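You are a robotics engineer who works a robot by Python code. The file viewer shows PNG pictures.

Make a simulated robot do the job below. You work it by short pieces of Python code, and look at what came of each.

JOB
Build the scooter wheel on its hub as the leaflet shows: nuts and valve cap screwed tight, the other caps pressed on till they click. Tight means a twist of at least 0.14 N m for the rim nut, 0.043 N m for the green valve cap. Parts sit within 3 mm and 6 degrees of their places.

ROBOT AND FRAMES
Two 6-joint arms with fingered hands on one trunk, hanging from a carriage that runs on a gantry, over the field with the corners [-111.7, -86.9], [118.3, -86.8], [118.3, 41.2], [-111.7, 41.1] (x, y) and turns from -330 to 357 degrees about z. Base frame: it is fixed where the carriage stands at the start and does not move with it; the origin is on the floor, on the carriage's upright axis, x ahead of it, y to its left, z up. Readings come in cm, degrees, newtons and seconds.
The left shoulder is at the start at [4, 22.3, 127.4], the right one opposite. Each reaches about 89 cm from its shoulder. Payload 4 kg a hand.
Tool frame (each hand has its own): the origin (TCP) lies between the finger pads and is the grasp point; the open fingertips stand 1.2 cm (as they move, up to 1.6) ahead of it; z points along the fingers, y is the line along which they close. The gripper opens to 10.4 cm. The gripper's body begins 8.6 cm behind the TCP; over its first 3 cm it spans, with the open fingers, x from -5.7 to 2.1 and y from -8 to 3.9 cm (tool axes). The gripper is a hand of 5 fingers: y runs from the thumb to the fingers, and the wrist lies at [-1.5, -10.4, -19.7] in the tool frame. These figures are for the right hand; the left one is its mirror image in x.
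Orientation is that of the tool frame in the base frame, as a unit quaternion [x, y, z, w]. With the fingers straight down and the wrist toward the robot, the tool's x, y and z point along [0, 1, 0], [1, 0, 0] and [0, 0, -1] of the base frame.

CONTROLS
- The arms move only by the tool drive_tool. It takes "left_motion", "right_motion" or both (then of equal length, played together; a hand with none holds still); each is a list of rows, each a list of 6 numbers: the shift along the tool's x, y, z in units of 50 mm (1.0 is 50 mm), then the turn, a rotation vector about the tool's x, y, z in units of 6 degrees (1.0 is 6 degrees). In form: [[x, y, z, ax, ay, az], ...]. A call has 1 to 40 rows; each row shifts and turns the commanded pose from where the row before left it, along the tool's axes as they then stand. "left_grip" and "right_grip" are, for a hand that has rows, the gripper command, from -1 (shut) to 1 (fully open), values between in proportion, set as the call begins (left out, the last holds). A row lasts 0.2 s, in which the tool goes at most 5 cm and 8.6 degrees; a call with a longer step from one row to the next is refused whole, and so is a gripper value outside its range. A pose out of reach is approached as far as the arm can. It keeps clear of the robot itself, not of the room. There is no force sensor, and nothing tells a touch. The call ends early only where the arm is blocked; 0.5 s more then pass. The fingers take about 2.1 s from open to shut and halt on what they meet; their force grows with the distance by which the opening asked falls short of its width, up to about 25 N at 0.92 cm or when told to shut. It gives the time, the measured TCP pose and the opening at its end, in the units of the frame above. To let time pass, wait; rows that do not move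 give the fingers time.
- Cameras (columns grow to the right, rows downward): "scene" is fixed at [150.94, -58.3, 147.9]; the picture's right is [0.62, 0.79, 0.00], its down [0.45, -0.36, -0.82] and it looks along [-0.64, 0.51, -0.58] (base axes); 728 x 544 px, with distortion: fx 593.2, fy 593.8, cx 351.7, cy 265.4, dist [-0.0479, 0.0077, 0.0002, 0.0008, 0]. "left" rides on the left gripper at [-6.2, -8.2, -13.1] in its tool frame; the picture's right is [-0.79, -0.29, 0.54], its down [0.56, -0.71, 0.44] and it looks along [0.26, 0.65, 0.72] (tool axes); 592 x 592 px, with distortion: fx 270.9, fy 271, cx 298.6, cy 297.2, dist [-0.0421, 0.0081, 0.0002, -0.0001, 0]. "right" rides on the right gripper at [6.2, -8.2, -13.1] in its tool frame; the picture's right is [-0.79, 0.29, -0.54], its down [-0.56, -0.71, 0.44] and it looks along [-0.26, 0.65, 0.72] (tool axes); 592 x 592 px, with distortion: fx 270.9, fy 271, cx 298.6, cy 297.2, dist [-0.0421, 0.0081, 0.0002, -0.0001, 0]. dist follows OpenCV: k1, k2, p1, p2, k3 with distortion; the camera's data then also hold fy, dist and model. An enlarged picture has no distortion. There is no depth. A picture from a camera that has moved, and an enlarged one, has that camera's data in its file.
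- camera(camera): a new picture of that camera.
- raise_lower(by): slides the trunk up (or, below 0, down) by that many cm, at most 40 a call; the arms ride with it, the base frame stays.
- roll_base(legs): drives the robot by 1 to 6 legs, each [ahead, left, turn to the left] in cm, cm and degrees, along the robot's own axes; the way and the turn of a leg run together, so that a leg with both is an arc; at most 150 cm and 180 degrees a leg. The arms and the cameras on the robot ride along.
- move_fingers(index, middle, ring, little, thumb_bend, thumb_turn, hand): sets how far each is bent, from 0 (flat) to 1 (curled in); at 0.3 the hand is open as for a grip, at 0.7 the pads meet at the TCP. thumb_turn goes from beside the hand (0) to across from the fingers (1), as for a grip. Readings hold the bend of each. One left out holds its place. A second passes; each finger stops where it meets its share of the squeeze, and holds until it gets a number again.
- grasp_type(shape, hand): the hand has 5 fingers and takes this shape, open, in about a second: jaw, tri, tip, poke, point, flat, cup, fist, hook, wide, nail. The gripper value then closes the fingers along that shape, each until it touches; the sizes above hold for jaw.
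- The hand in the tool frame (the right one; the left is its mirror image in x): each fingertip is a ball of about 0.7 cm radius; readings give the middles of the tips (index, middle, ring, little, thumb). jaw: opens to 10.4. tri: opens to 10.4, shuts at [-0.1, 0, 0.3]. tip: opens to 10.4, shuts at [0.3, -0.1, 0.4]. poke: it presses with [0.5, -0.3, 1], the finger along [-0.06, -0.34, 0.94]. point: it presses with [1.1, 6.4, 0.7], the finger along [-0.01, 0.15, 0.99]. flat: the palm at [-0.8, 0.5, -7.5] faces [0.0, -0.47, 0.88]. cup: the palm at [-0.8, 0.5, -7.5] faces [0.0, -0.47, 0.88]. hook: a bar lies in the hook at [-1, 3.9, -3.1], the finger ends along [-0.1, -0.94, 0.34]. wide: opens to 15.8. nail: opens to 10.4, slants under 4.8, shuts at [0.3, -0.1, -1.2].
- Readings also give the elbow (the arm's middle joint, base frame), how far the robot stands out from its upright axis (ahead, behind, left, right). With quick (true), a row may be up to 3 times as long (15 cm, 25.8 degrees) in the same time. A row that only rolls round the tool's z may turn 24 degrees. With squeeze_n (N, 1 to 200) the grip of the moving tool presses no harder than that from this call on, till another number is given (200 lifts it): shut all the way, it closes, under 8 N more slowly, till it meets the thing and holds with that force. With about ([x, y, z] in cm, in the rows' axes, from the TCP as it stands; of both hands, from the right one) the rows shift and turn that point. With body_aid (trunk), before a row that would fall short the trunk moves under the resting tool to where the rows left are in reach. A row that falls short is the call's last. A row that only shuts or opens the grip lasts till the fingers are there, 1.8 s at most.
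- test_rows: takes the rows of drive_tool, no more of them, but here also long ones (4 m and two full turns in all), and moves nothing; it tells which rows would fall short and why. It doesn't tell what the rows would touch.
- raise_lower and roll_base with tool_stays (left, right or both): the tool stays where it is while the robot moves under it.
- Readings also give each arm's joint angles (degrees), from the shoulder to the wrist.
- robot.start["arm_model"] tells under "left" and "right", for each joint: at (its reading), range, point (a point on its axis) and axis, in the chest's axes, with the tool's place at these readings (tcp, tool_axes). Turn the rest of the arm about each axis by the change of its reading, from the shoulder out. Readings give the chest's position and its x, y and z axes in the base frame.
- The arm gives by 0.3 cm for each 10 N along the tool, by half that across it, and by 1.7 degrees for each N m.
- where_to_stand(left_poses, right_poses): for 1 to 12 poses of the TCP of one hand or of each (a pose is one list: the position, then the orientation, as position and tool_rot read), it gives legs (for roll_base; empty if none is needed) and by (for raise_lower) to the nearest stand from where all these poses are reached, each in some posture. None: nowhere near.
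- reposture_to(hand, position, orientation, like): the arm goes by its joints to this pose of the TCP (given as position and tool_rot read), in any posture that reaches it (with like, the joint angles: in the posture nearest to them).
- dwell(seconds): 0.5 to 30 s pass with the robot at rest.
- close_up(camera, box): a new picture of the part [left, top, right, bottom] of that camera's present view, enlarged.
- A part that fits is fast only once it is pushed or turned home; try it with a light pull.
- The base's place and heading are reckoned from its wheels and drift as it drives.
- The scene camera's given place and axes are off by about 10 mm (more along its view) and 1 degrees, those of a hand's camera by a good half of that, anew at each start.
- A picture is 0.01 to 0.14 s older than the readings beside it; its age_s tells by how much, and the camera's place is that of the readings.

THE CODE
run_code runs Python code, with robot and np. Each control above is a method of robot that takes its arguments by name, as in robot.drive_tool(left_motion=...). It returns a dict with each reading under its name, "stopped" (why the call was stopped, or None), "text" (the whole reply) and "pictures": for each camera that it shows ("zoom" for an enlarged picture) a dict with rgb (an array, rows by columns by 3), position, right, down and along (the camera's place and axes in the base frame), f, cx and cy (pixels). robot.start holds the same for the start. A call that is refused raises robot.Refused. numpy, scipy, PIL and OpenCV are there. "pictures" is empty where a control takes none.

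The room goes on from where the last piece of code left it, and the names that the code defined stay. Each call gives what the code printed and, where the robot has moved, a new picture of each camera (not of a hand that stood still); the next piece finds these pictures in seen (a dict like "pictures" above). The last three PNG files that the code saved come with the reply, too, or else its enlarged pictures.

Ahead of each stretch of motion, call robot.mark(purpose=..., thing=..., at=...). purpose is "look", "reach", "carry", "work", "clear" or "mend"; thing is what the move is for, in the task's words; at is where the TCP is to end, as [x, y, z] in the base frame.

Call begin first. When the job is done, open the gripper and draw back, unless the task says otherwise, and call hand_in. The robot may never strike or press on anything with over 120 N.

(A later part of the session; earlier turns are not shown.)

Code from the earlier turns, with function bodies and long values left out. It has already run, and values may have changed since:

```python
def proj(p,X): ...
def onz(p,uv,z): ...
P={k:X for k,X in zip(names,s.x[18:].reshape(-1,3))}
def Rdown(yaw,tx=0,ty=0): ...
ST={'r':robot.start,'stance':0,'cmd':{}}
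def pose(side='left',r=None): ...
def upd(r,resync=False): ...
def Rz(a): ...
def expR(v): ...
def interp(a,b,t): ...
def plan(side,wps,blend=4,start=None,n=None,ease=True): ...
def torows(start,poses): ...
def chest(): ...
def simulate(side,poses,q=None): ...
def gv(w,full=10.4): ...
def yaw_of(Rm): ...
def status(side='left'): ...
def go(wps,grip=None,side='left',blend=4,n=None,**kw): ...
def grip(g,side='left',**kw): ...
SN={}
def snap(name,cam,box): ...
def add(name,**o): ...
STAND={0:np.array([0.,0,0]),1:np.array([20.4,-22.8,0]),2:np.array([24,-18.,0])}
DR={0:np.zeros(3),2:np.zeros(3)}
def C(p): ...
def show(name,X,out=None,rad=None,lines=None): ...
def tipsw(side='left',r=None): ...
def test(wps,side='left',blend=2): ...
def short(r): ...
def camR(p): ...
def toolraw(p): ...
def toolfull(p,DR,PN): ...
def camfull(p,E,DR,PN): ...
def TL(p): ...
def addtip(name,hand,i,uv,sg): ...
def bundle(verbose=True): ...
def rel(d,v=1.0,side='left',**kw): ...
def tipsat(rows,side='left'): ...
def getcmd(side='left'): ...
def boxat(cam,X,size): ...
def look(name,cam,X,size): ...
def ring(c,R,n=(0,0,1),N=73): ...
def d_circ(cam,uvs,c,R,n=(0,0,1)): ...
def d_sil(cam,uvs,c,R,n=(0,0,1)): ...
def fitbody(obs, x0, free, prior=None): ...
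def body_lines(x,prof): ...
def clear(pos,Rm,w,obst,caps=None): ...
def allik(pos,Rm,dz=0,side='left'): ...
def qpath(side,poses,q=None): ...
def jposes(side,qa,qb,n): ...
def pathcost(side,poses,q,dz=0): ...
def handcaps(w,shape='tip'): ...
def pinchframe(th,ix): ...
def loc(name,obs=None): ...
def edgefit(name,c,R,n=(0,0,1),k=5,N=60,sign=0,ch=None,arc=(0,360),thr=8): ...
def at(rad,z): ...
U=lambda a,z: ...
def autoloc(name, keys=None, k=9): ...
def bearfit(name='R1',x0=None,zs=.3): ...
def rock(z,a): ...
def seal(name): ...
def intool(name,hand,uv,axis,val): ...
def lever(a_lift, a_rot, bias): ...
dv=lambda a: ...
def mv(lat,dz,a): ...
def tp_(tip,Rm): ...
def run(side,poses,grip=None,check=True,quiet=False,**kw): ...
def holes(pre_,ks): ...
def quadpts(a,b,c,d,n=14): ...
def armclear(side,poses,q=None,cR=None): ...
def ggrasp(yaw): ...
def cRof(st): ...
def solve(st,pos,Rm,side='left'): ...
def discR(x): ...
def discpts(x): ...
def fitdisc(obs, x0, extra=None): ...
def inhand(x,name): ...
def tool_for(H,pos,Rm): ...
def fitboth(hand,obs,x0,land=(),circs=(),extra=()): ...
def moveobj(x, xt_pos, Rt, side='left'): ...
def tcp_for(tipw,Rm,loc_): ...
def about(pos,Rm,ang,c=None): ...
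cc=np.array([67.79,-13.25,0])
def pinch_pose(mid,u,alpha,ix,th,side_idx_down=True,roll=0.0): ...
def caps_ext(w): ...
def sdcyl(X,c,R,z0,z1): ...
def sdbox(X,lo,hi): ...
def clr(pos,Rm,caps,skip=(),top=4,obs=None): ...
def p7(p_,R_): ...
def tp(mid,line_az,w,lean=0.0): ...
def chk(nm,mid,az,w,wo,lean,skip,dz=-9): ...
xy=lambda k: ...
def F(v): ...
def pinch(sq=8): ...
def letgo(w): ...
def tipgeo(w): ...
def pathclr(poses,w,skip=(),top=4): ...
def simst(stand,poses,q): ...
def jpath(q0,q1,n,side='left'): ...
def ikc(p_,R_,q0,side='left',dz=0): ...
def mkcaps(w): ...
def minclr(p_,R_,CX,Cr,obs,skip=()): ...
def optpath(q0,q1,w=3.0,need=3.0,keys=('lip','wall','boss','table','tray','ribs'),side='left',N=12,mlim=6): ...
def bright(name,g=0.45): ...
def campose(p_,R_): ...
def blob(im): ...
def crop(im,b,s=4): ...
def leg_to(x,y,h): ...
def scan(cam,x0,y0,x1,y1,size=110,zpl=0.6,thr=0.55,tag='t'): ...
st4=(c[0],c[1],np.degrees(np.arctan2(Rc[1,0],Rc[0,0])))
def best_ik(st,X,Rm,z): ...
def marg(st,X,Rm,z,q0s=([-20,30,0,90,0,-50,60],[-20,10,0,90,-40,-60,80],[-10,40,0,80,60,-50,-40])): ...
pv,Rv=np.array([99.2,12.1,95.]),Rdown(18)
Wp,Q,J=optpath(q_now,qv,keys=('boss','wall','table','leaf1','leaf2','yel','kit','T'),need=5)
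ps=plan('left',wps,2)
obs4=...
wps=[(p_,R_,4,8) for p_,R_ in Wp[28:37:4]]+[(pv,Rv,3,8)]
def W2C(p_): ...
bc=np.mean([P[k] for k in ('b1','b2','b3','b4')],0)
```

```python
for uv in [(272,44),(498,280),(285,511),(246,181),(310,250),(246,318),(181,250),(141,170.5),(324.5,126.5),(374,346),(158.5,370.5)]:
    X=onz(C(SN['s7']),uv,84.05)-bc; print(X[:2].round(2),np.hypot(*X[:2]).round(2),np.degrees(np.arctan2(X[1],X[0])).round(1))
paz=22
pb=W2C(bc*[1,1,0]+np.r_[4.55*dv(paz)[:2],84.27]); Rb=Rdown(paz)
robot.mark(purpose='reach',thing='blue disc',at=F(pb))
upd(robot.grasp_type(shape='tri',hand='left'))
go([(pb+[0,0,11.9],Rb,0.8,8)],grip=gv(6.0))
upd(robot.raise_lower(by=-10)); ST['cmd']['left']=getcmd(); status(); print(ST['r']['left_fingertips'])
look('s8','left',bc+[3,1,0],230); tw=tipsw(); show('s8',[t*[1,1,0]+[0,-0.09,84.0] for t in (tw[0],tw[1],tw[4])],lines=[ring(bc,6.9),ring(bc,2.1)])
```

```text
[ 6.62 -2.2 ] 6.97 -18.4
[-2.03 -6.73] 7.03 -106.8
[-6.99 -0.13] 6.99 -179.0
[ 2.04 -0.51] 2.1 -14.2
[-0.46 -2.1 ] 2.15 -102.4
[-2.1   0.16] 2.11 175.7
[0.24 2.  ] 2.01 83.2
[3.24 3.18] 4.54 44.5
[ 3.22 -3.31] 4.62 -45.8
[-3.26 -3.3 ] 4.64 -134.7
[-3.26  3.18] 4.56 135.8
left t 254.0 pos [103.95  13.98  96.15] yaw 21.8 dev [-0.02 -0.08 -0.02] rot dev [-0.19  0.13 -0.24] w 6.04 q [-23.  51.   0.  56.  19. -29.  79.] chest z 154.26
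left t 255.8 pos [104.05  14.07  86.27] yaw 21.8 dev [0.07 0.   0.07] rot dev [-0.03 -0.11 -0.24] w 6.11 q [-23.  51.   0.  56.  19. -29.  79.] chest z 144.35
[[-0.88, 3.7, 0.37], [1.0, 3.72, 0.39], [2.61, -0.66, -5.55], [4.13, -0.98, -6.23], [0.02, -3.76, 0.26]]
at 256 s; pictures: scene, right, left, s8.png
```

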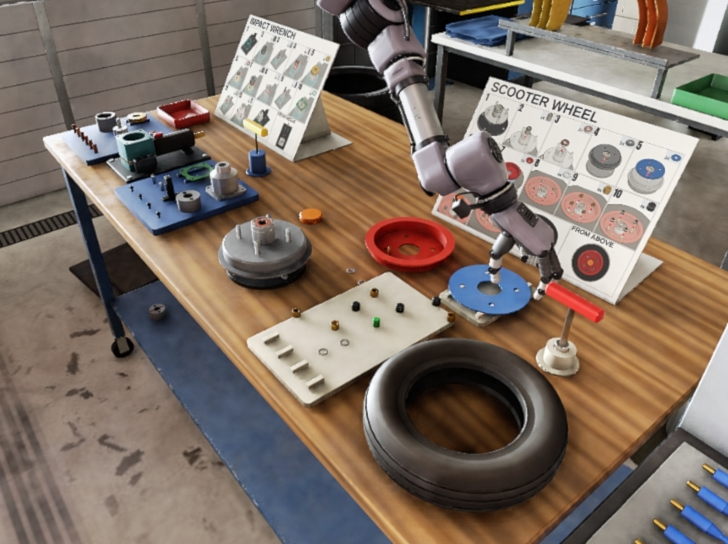

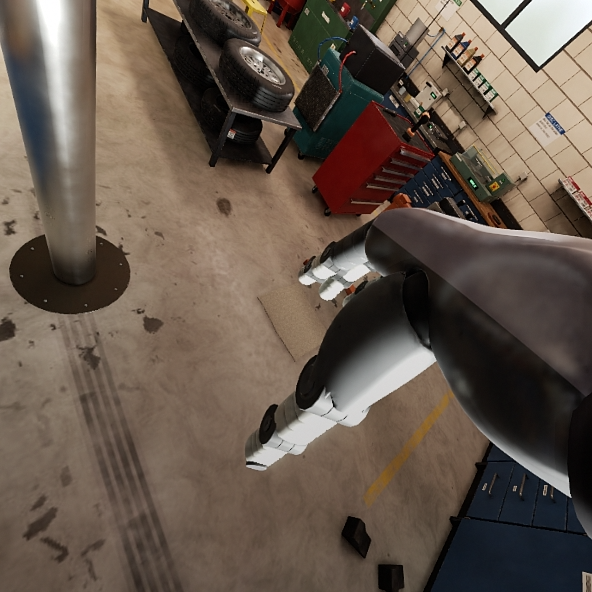

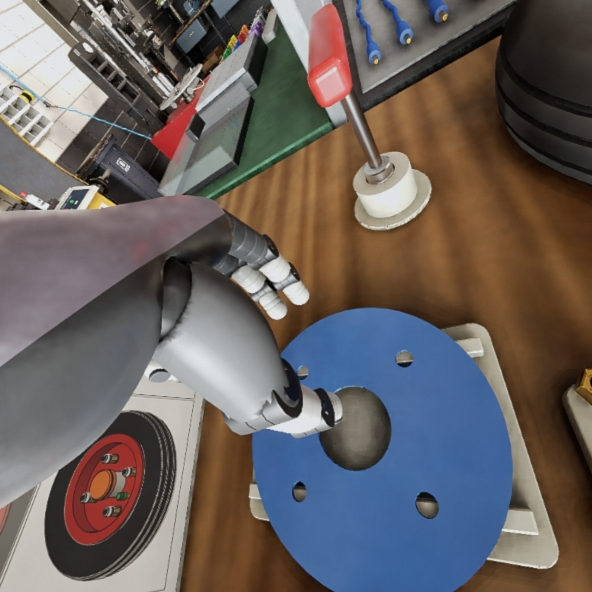

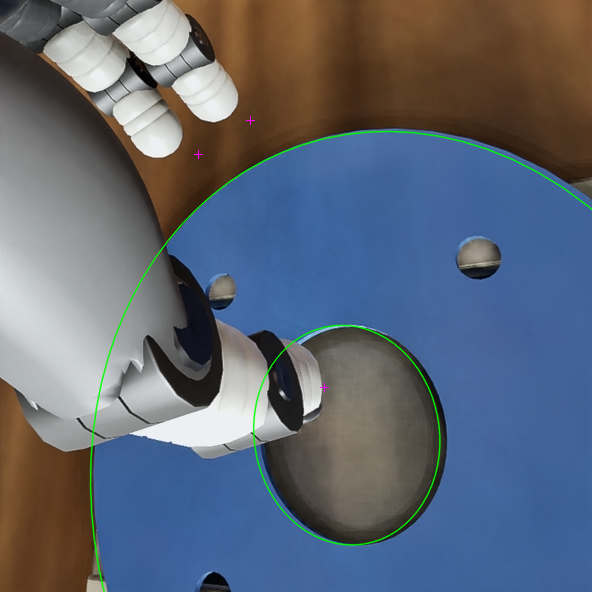

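```python
go([(pb+[-0.05,-0.03,-0.08],Rb,0.7)])
w=pinch(8)
tw=tipsw(); print(ST['r']['left_fingertips']); print([np.round([np.hypot(*(t-bc)[:2]),t[2]],2) for t in (tw[0],tw[1],tw[4])])
look('s9','scene',bc+[3,1,0],110)
```

```text
left t 256.9 pos [103.89  14.05  84.09] yaw 21.8 dev [-0.03  0.02 -0.1 ] rot dev [-0.09  0.06 -0.24] w 6.11 q [-17.  47.   0.  49.  18. -26.  74.] chest z 144.35
left t 258.2 pos [103.94  14.03  84.12] yaw 21.8 dev [ 0.02 -0.   -0.07] rot dev [-0.06 -0.09 -0.24] w 4.33 q [-17.  47.   0.  49.  18. -26.  74.] chest z 144.35
tips [-0.81, 2.78, 0.43] [0.0, -3.13, 0.3]
[[-0.81, 2.78, 0.43], [1.08, 2.73, 0.39], [2.56, -0.7, -5.71], [4.22, -1.01, -6.38], [0.0, -3.13, 0.3]]
[array([ 7.38, 83.69]), array([ 7.38, 83.73]), array([ 1.43, 83.82])]
at 258 s; pictures: scene, left, s9.png
```

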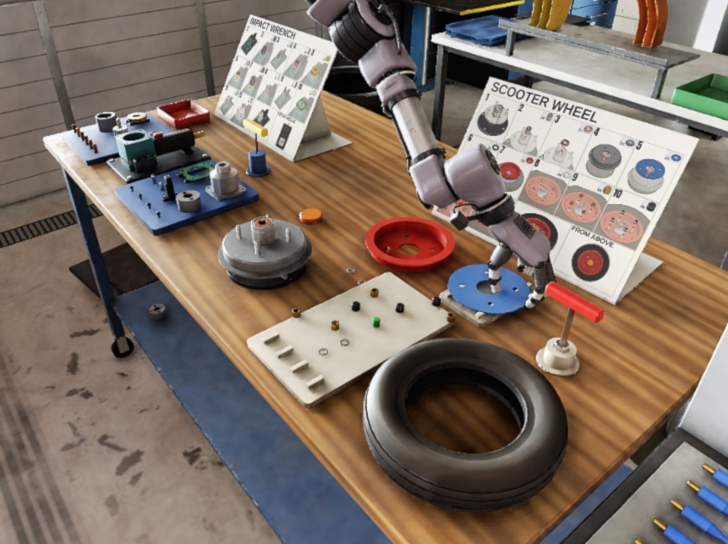

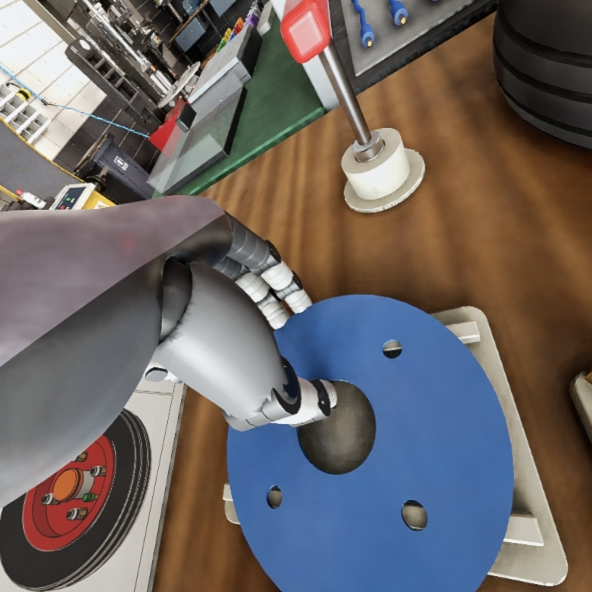

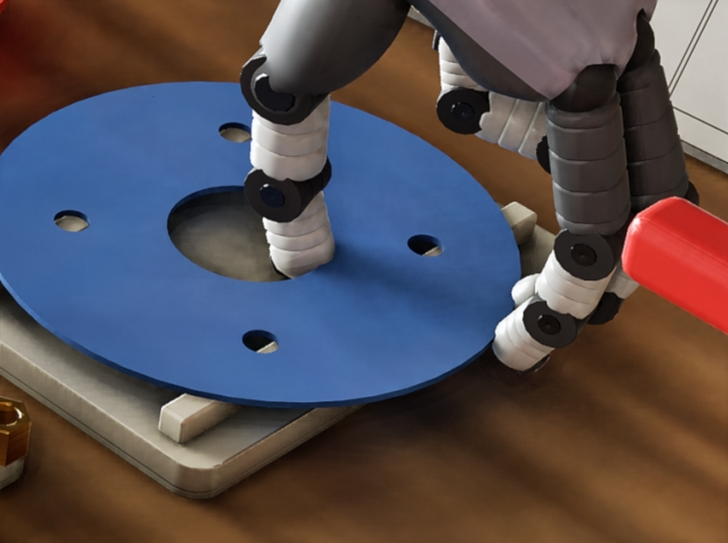

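```python
robot.mark(purpose='carry',thing='blue disc',at=[71.7,-11.2,93.2])
upd(robot.raise_lower(by=12.5)); ST['cmd']['left']=getcmd(); status(); print(ST['r']['left_fingertips'])
snap('u1','left',[215,285,522,592]); look('u2','scene',bc+[0,0,12.5],130)
```

```text
left t 260.3 pos [103.91  14.07  96.63] yaw 21.8 dev [-0.06  0.02 -0.07] rot dev [-0.15 -0.03 -0.24] w 4.23 q [-17.  47.   0.  49.  18. -26.  74.] chest z 156.74
[[-0.81, 2.78, 0.43], [1.08, 2.73, 0.39], [2.62, -0.46, -6.5], [4.26, -0.72, -7.02], [0.0, -3.13, 0.3]]
at 260 s; pictures: scene, right, left, u1.png, u2.png
```

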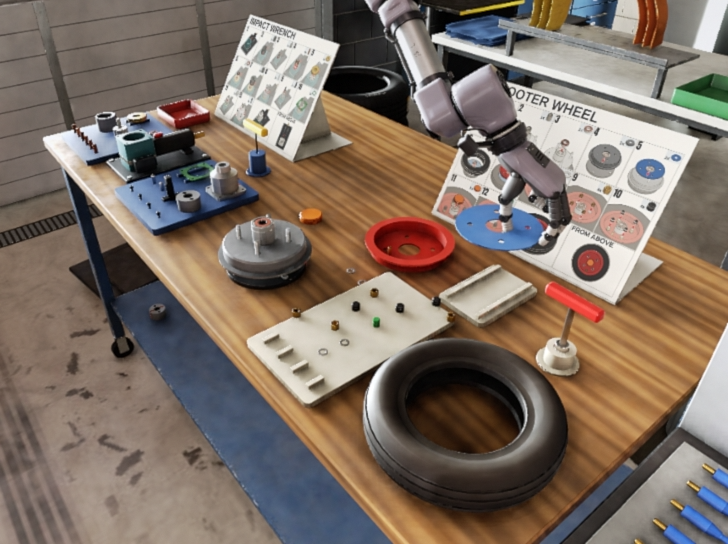

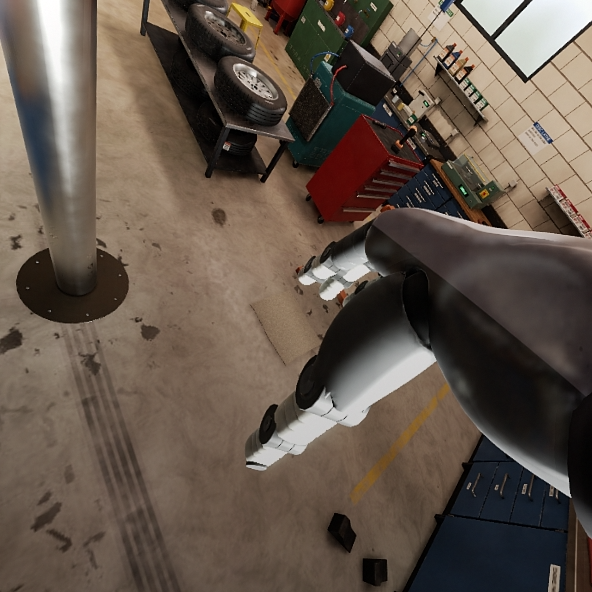

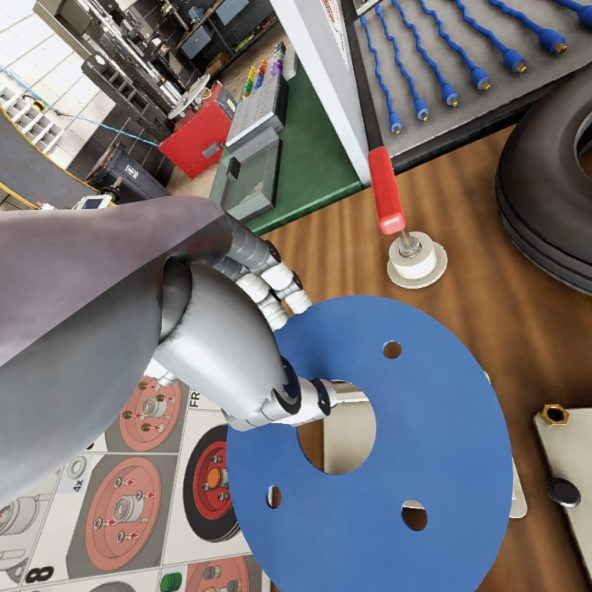

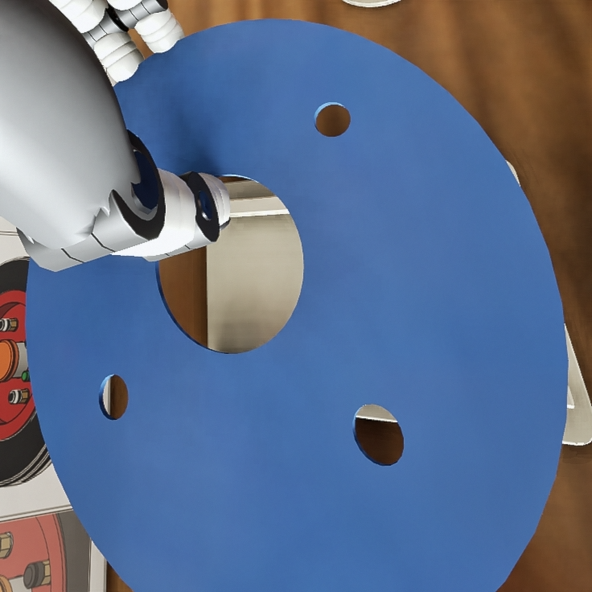

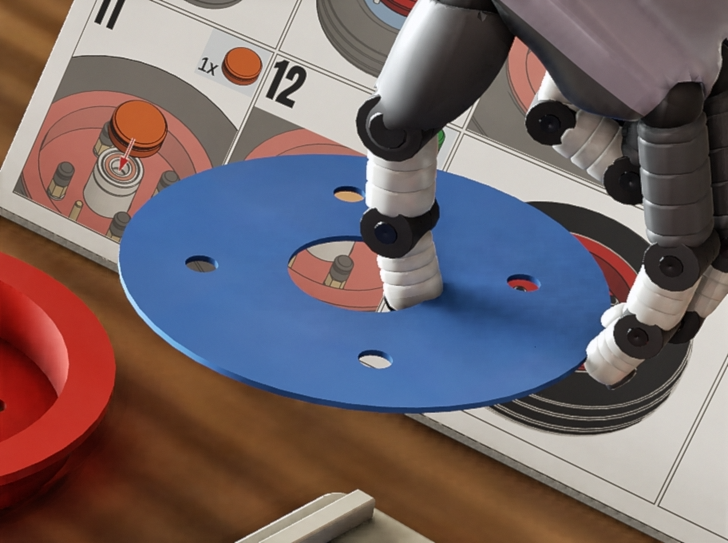

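```python
xd=fitdisc([('u2',{0:(523.5,283),1:(349,193.5),2:(201,264),3:(375,359)}),('u1',{3:(332.5,119),2:(378,435),1:(113.5,397)})],[99.7,12.3,96.5,0,0,0])
H=inhand(xd,'u1'); print(H[0])
paz=28; TH=14.5
ax=np.r_[dv(paz-90)[:2],0]   # rotation about it lifts the finger side
Rt=expR(np.radians(TH)*ax)@Rz(6.0)
print((Rt@np.r_[dv(22)[:2],0]).round(2))
ct=cc+np.r_[-0.05*dv(paz)[:2],92.30]
pt,Rtt=tool_for(H,ct,Rt); print(pt,yaw_of(Rtt),[ (pt+Rtt@np.array(t)).round(2) for t in ST['r']['left_fingertips']])
pt=W2C(pt)
cp,cR=ST['cmd']['left']
wps=[((cp+pt)/2*[1,1,0]+[0,0,97.6],interp((cp,cR),(pt,Rtt),0.4)[1],3.5,6),(pt+[0.8,0.6,3.5],Rtt,3,6),(pt+[0,0,1.5],Rtt,1.0)]
ps=plan('left',wps,4); print(len(ps),simulate('left',ps),[q[0].round().tolist() for q in qpath('left',ps)][::3])
```

```text
disc [99.54 12.22 96.5   0.6   0.09 -0.2 ] res [-2.6 -0.1 -1.3  0.6 -1.   0.1 -2.4  0.2 -1.1 -0.9 -1.  -1.  -1.5 -0.7]
[-0.06 -4.68  0.15]
[0.85 0.45 0.25]
[ 71.69 -11.11  93.61] 27.973598352050818 [array([ 74.54, -10.52,  93.89]), array([73.61, -8.87, 93.9 ]), array([68.61, -9.68, 99.76]), array([ 67.51,  -8.41, 100.18]), array([ 69.08, -12.5 ,  92.54])]
16 {'ok': True, 'margin': np.float64(20.0), 'jump': np.float64(11.6), 'elbow_z': 126, 'q': array([-33.,  -3.,   0.,  90., -63., -62., 112.])} [[-21.0, 47.0, 0.0, 55.0, 12.0, -29.0, 83.0], [-35.0, 44.0, 0.0, 79.0, -7.0, -43.0, 106.0], [-38.0, 33.0, 0.0, 92.0, -21.0, -57.0, 109.0], [-36.0, 17.0, 0.0, 97.0, -38.0, -63.0, 107.0], [-35.0, 1.0, 0.0, 96.0, -57.0, -64.0, 108.0], [-33.0, -3.0, 0.0, 90.0, -63.0, -62.0, 112.0]]
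at 260 s; pictures: none, as the robot has not moved
```

```python
run('left',ps)
snap('u3','left',[215,285,522,592]); look('u4','scene',cc+[0,0,92],130)
Q=discpts(np.r_[ct+[0,0,1.5],np.degrees(np.radians(TH)*ax)[:2],6.0])
print(proj(C(SN['u3']),Q[:4]).round(),proj(C(SN['u4']),Q[:4]).round())
```

```text
left t 263.9 pos [ 71.66 -11.16  94.97] yaw 28.0 dev [-0.05 -0.14 -0.14] rot dev [ 0.06 -0.16 -0.01] w 4.2 q [-33.  -3.   0.  90. -63. -62. 112.] chest z 156.74
[[128. 145.]
 [110. 393.]
 [374. 430.]
 [330. 115.]] [[499. 198.]
 [382. 169.]
 [223. 255.]
 [337. 288.]]
at 264 s; pictures: scene, left, u3.png, u4.png
```

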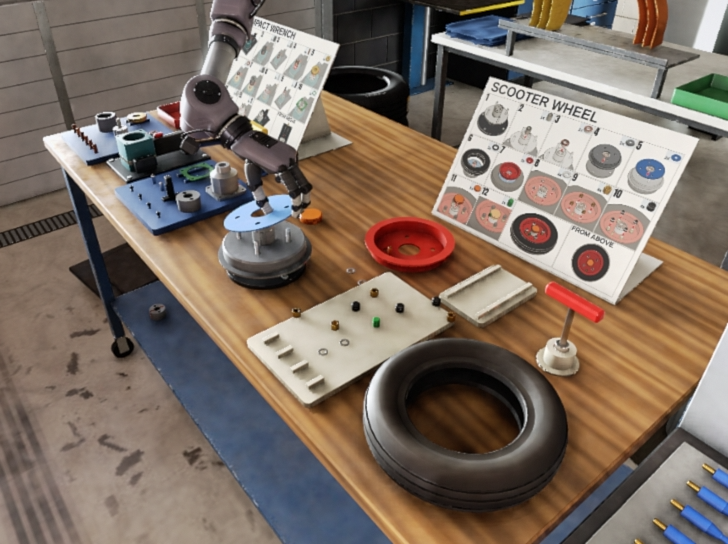

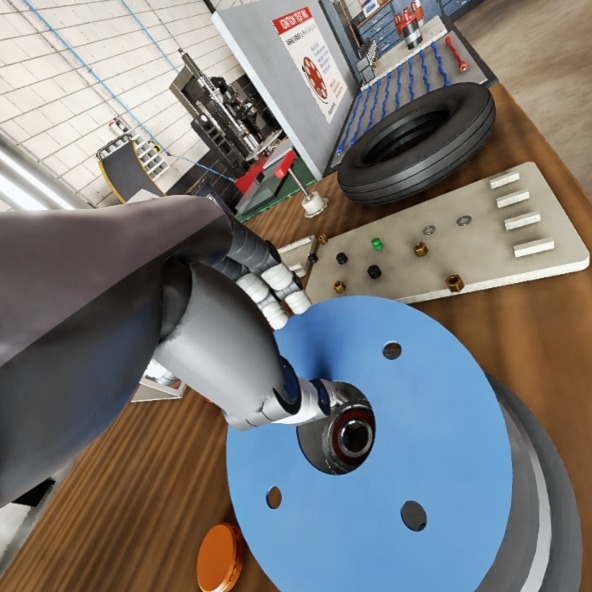

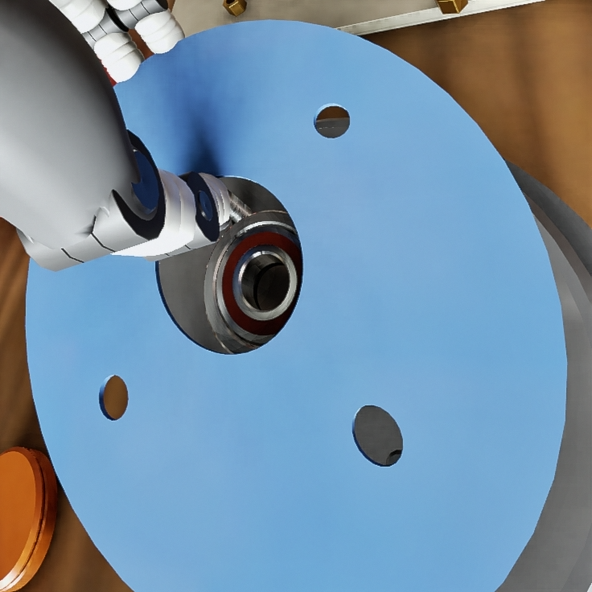

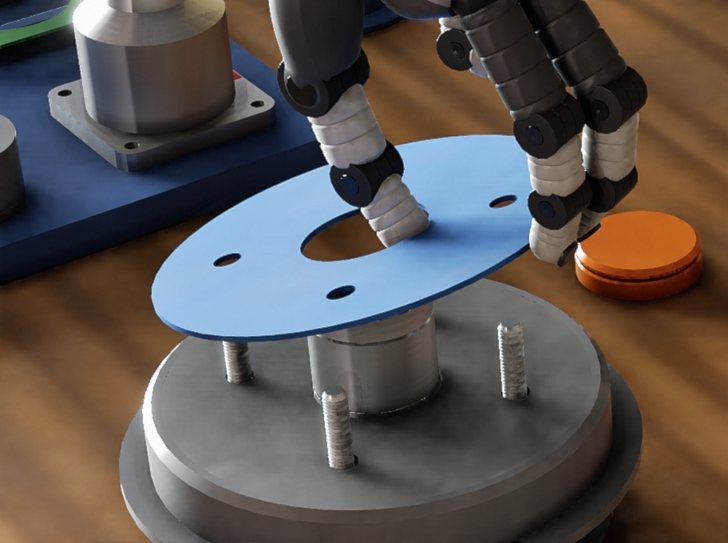

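```python
print(proj(C(SN['u4']),np.array([P['stud_c'],P['stud_d']])).round(1), proj(C(SN['u3']),np.array([cc+[0,0,91.57]])).round(1))
x0=np.r_[ct+[0,0,1.5],np.degrees(np.radians(TH)*ax)[:2],6.0]
xd=fitboth('u3',[('u4',{0:(503,200.5),2:(227,259.5),3:(341,292)}),('u3',{3:(332,120),2:(377.5,435.5),1:(113.5,397.5)})],x0,land=[('u3',cc+[0,0,91.57],(264.5,283))])
snap('u5','left',[290,370,390,470]); show('u5',[cc+[0,0,91.57]],lines=[ring(cc+[0,0,91.62],1.9),ring(cc+[0,0,91.57],0.62),ring(xd[:3],2.1,discR(xd)[:,2])])
show('u4',[P['stud_c'],P['stud_d']],lines=[ring(xd[:3],2.1,discR(xd)[:,2]),ring(xd[:3],6.97,discR(xd)[:,2])])
```

```text
[[510.1 323.3]
 [334.4 390.6]] [[260.4 279.2]]
disc [ 67.76 -13.16  93.63   6.97 -13.01   6.09] off [-0.03  0.09] pn [ 0.08  0.11  0.02  0.02 -0.01  0.01] res [-0.5  0.1  0.5 -0.4 -0.1 -0.1 -0.   0.5  0.1 -0.4  0.   0.1 -0.6 -0.2]
at 264 s; pictures: u5.png, u4.png
```

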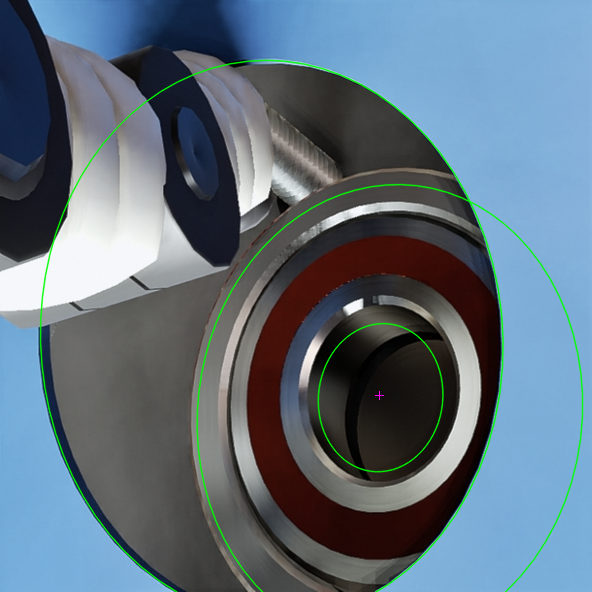

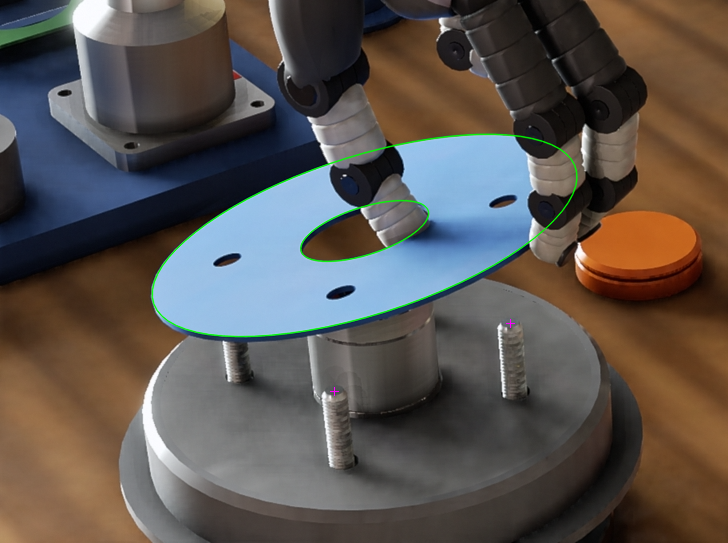

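```python
pos,Rm=pose(); cR=ST['cmd']['left'][1]
pn_=pos+(ct-xd[:3])+[0,0.03,0.03]
go([(pn_,cR,0.5)])
snap('u6','left',[215,285,522,592]); look('u7','scene',cc+[0,0,92],130)
x0=xd.copy(); x0[:3]=ct
Q=discpts(x0); print(proj(C(SN['u7']),Q[:4]).round(1))
show('u7',Q[:4],lines=[ring(ct,2.1,discR(xd)[:,2])],out='u7o')
```

```text
left t 265.0 pos [ 71.58 -11.35  93.6 ] yaw 28.0 dev [-0.07 -0.1  -0.07] rot dev [ 0.06 -0.16 -0.01] w 4.2 q [-32.  -3.   0.  86. -65. -61. 114.] chest z 156.74
[[501.8 238.3]
 [385.9 209. ]
 [228.6 295.9]
 [341.2 330.1]]
at 265 s; pictures: scene, left, u6.png, u7.png, u7o.png
```

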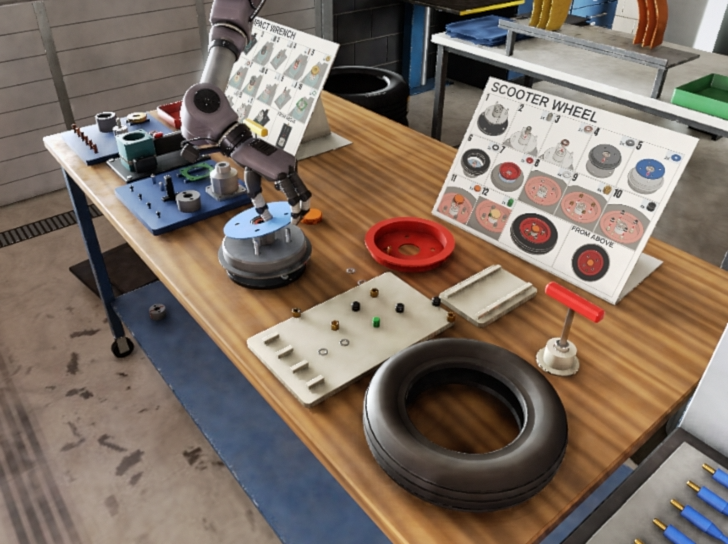

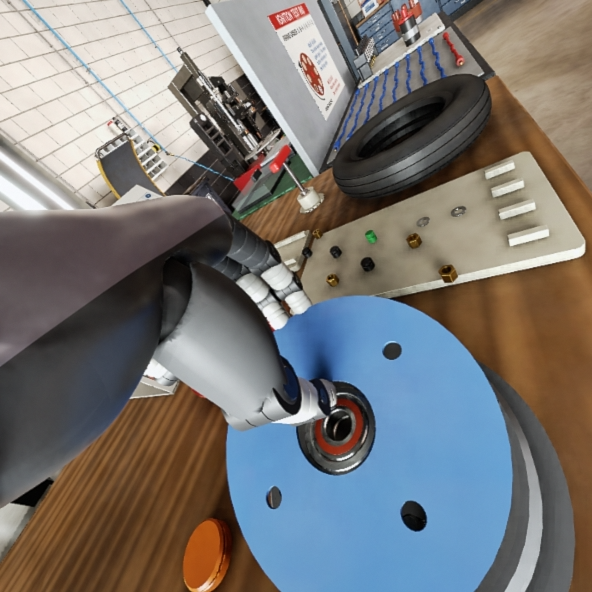

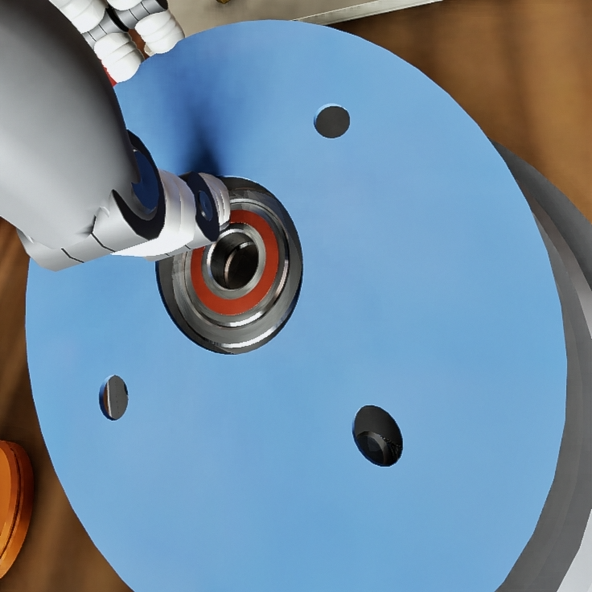

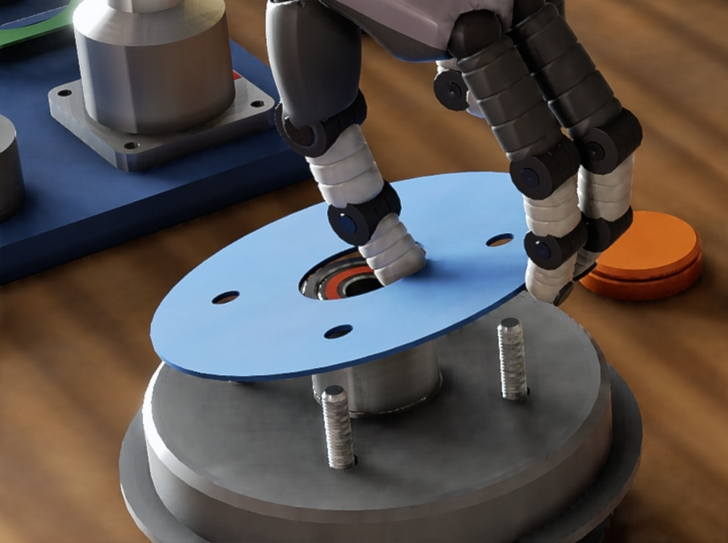

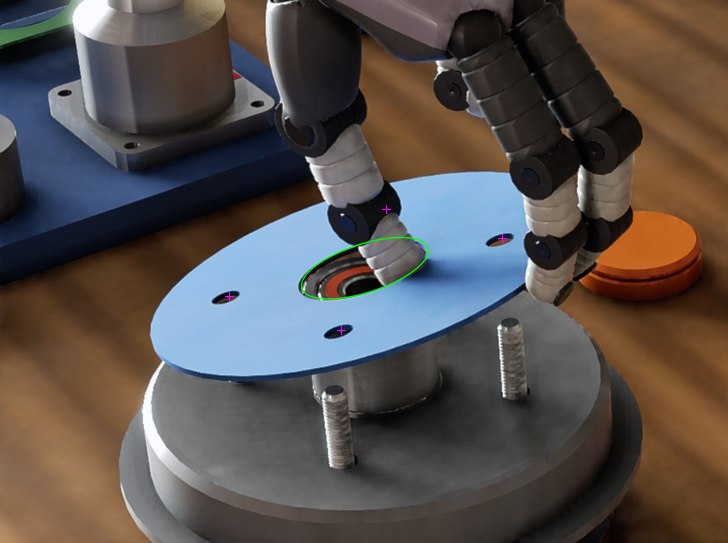

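```python
robot.mark(purpose='clear',thing='blue disc',at=F(pn_))
letgo(5.8)
print(ST['r']['left_fingertips'])
look('u8','scene',cc+[0,0,92],130); snap('u9','left',[215,285,522,592])
```

```text
[[-0.94, 3.65, 0.43], [1.01, 3.59, 0.41], [2.63, -0.66, -5.61], [4.24, -0.84, -6.24], [0.07, -3.86, 0.28]]
at 267 s; pictures: scene, left, u8.png, u9.png
```

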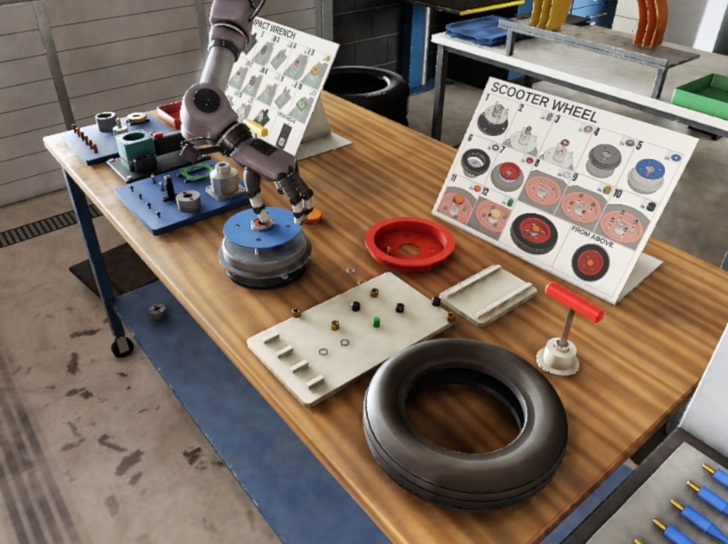

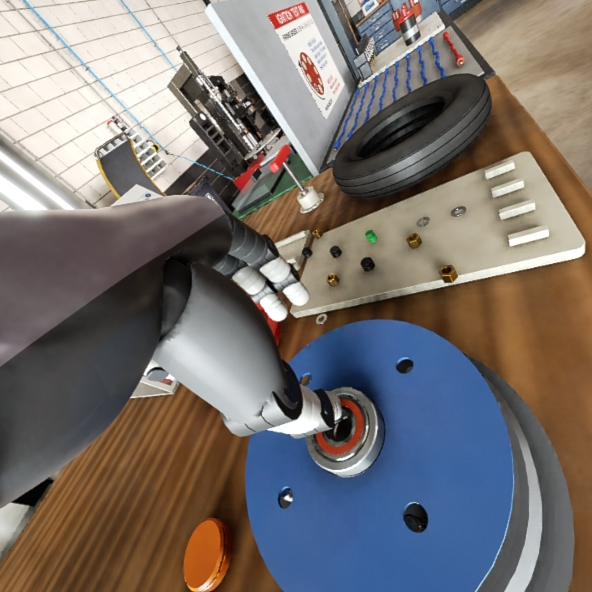

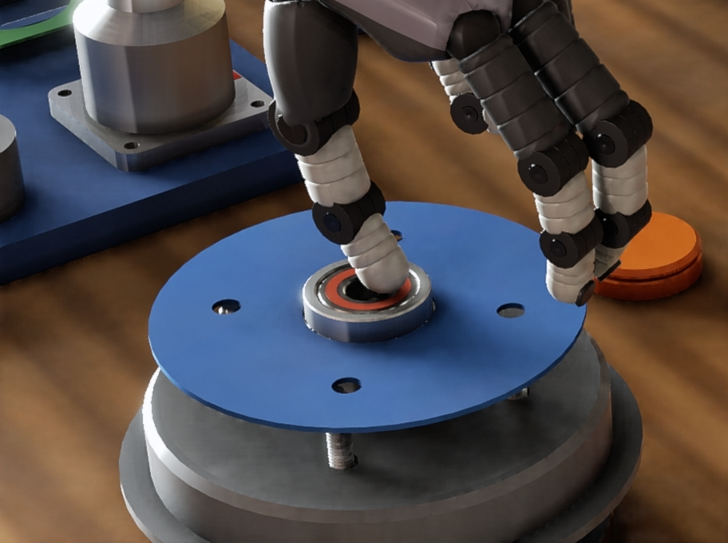

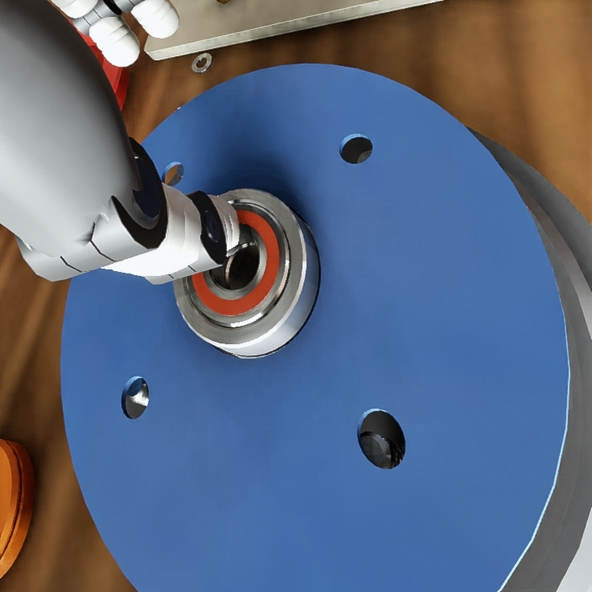

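```python
xd=fitdisc([('u8',{0:(510.5,310.5),2:(226,306.5),3:(346,385.5)}),('u9',{3:(356,149),2:(381.5,438),1:(135,397.5)})],[67.8,-13.25,90.76,0,0,6])
az=28; R2=Rdown(az,14,0)
off=np.array([0.05,0.05,0])   # world minus reading near the hub
tipT=cc+np.r_[dv(az)[:2]*7.95,90.62]
pT=tcp_for(tipT,R2,[0.03,3.62,0.42])-off; print(pT,pT+R2@np.array([0.07,-3.86,0.28]))
cp,cR=ST['cmd']['left']
robot.mark(purpose='reach',thing='blue disc',at=F(pT))
mid=interp((cp,cR),(pT,R2),0.5)
go([(mid[0]+[0,0,0.35],mid[1],0.8,6),(pT,R2,0.7,6)],blend=2,squeeze_n=4)
tw=tipsw(); print([np.round([np.hypot(*(t+off-cc)[:2]),t[2]],2) for t in (tw[0],tw[1],tw[4])],ST['r']['left_bend'])
look('v1','scene',cc+[3,1.5,91],100)
```

```text
disc [ 67.7  -13.32  90.75   0.28  -0.04   5.44] res [-2.1 -0.1 -1.1  1.  -1.1  0.4 -1.2  0.7 -1.5 -1.   0.3 -0.1]
[ 71.76 -11.2   91.9 ] [ 68.36 -12.92  92.57]
left t 268.2 pos [ 71.71 -11.28  91.95] yaw 28.0 dev [-0.05 -0.08  0.05] rot dev [ 0.06 -0.    0.03] w 5.78 q [-31.   8.   0.  98. -17. -65.  91.] chest z 156.74
[array([ 7.96, 90.65]), array([ 7.89, 90.69]), array([ 0.8 , 92.53])] [0.47, 0.48, 0.95, 0.96, 0.48, 1.0]
at 268 s; pictures: scene, left, v1.png
```

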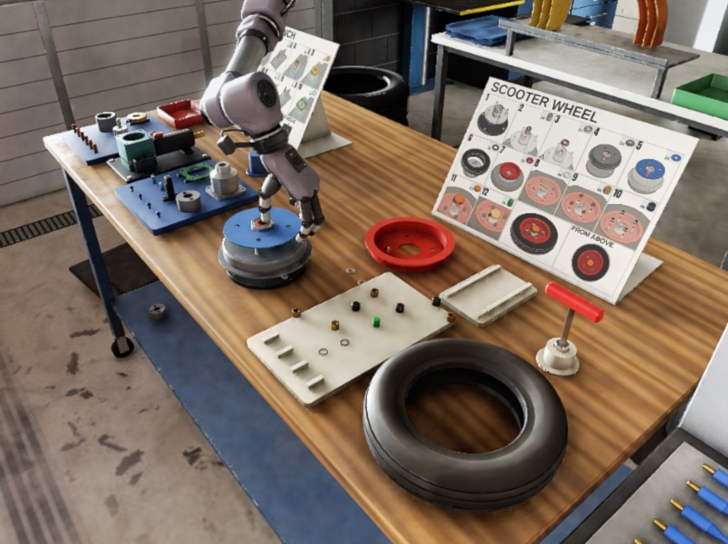

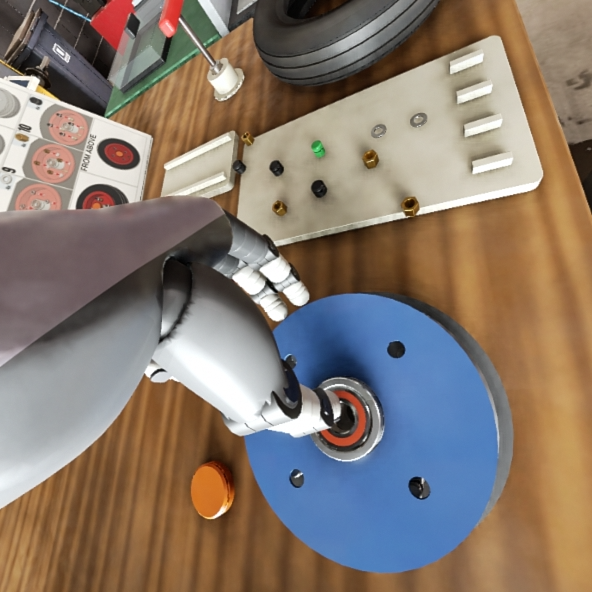

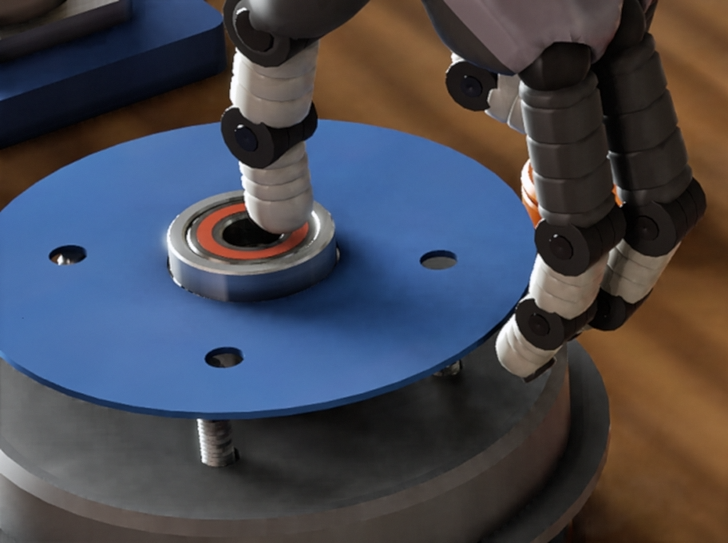

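```python
robot.mark(purpose='work',thing='blue disc',at=F(about(pT,R2,-5.6,cc)[0]))
r=robot.move_fingers(index=0.525,middle=0.53,hand='left'); upd(r)
tw=tipsw(); print([np.round([np.hypot(*(t+off-cc)[:2]),t[2]],2) for t in (tw[0],tw[1],tw[4])],ST['r']['left_bend'])
p5,R5=about(pT,R2,-5.6,cc)
go([(p5,R5,0.5,1.0)],blend=1)
look('v2','scene',cc+[0,0,90],130); snap('v3','left',[215,285,522,592])
```

```text
[array([ 7.55, 90.85]), array([ 7.46, 90.84]), array([ 0.95, 92.52])] [0.52, 0.53, 0.95, 0.96, 0.49, 1.0]
left t 271.0 pos [ 72.   -11.46  91.94] yaw 22.6 dev [0.06 0.13 0.04] rot dev [ 0.16 -0.06  0.17] w 5.33 q [-31.   9.   0.  98. -17. -63.  86.] chest z 156.74
at 271 s; pictures: scene, left, v2.png, v3.png
```

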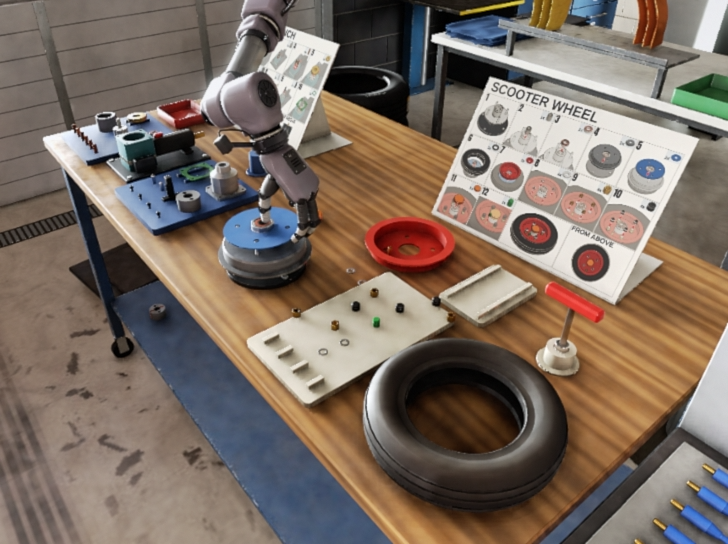

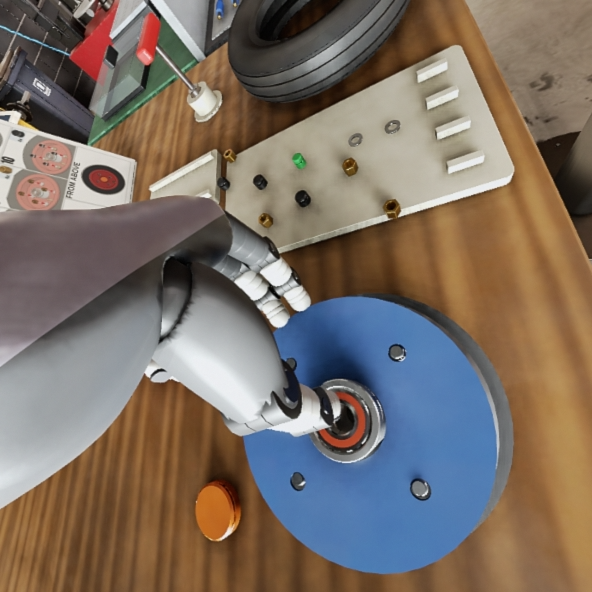

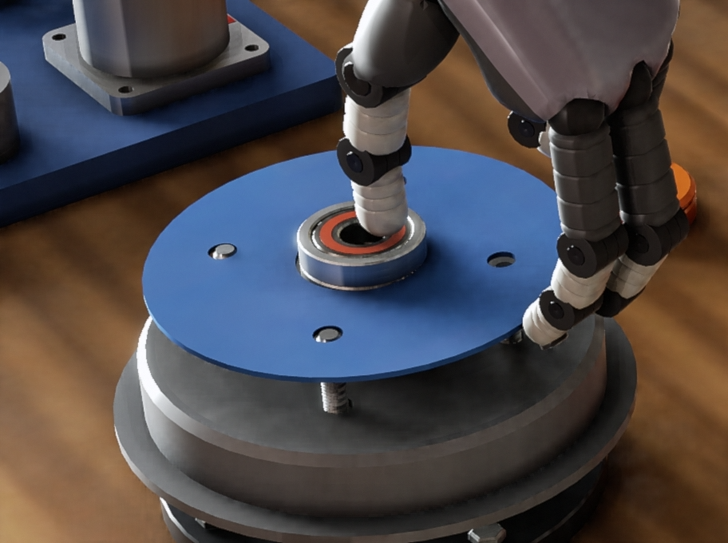

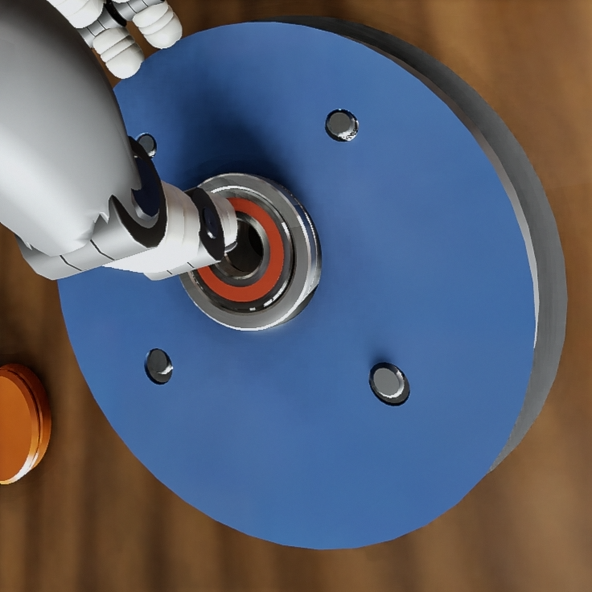

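```python
robot.mark(purpose='clear',thing='blue disc',at=F(p5))
letgo(6.4)
look('v4','scene',cc+[0,0,90],130); snap('v5','left',[215,285,522,592])
```

```text
at 272 s; pictures: scene, left, v4.png, v5.png
```

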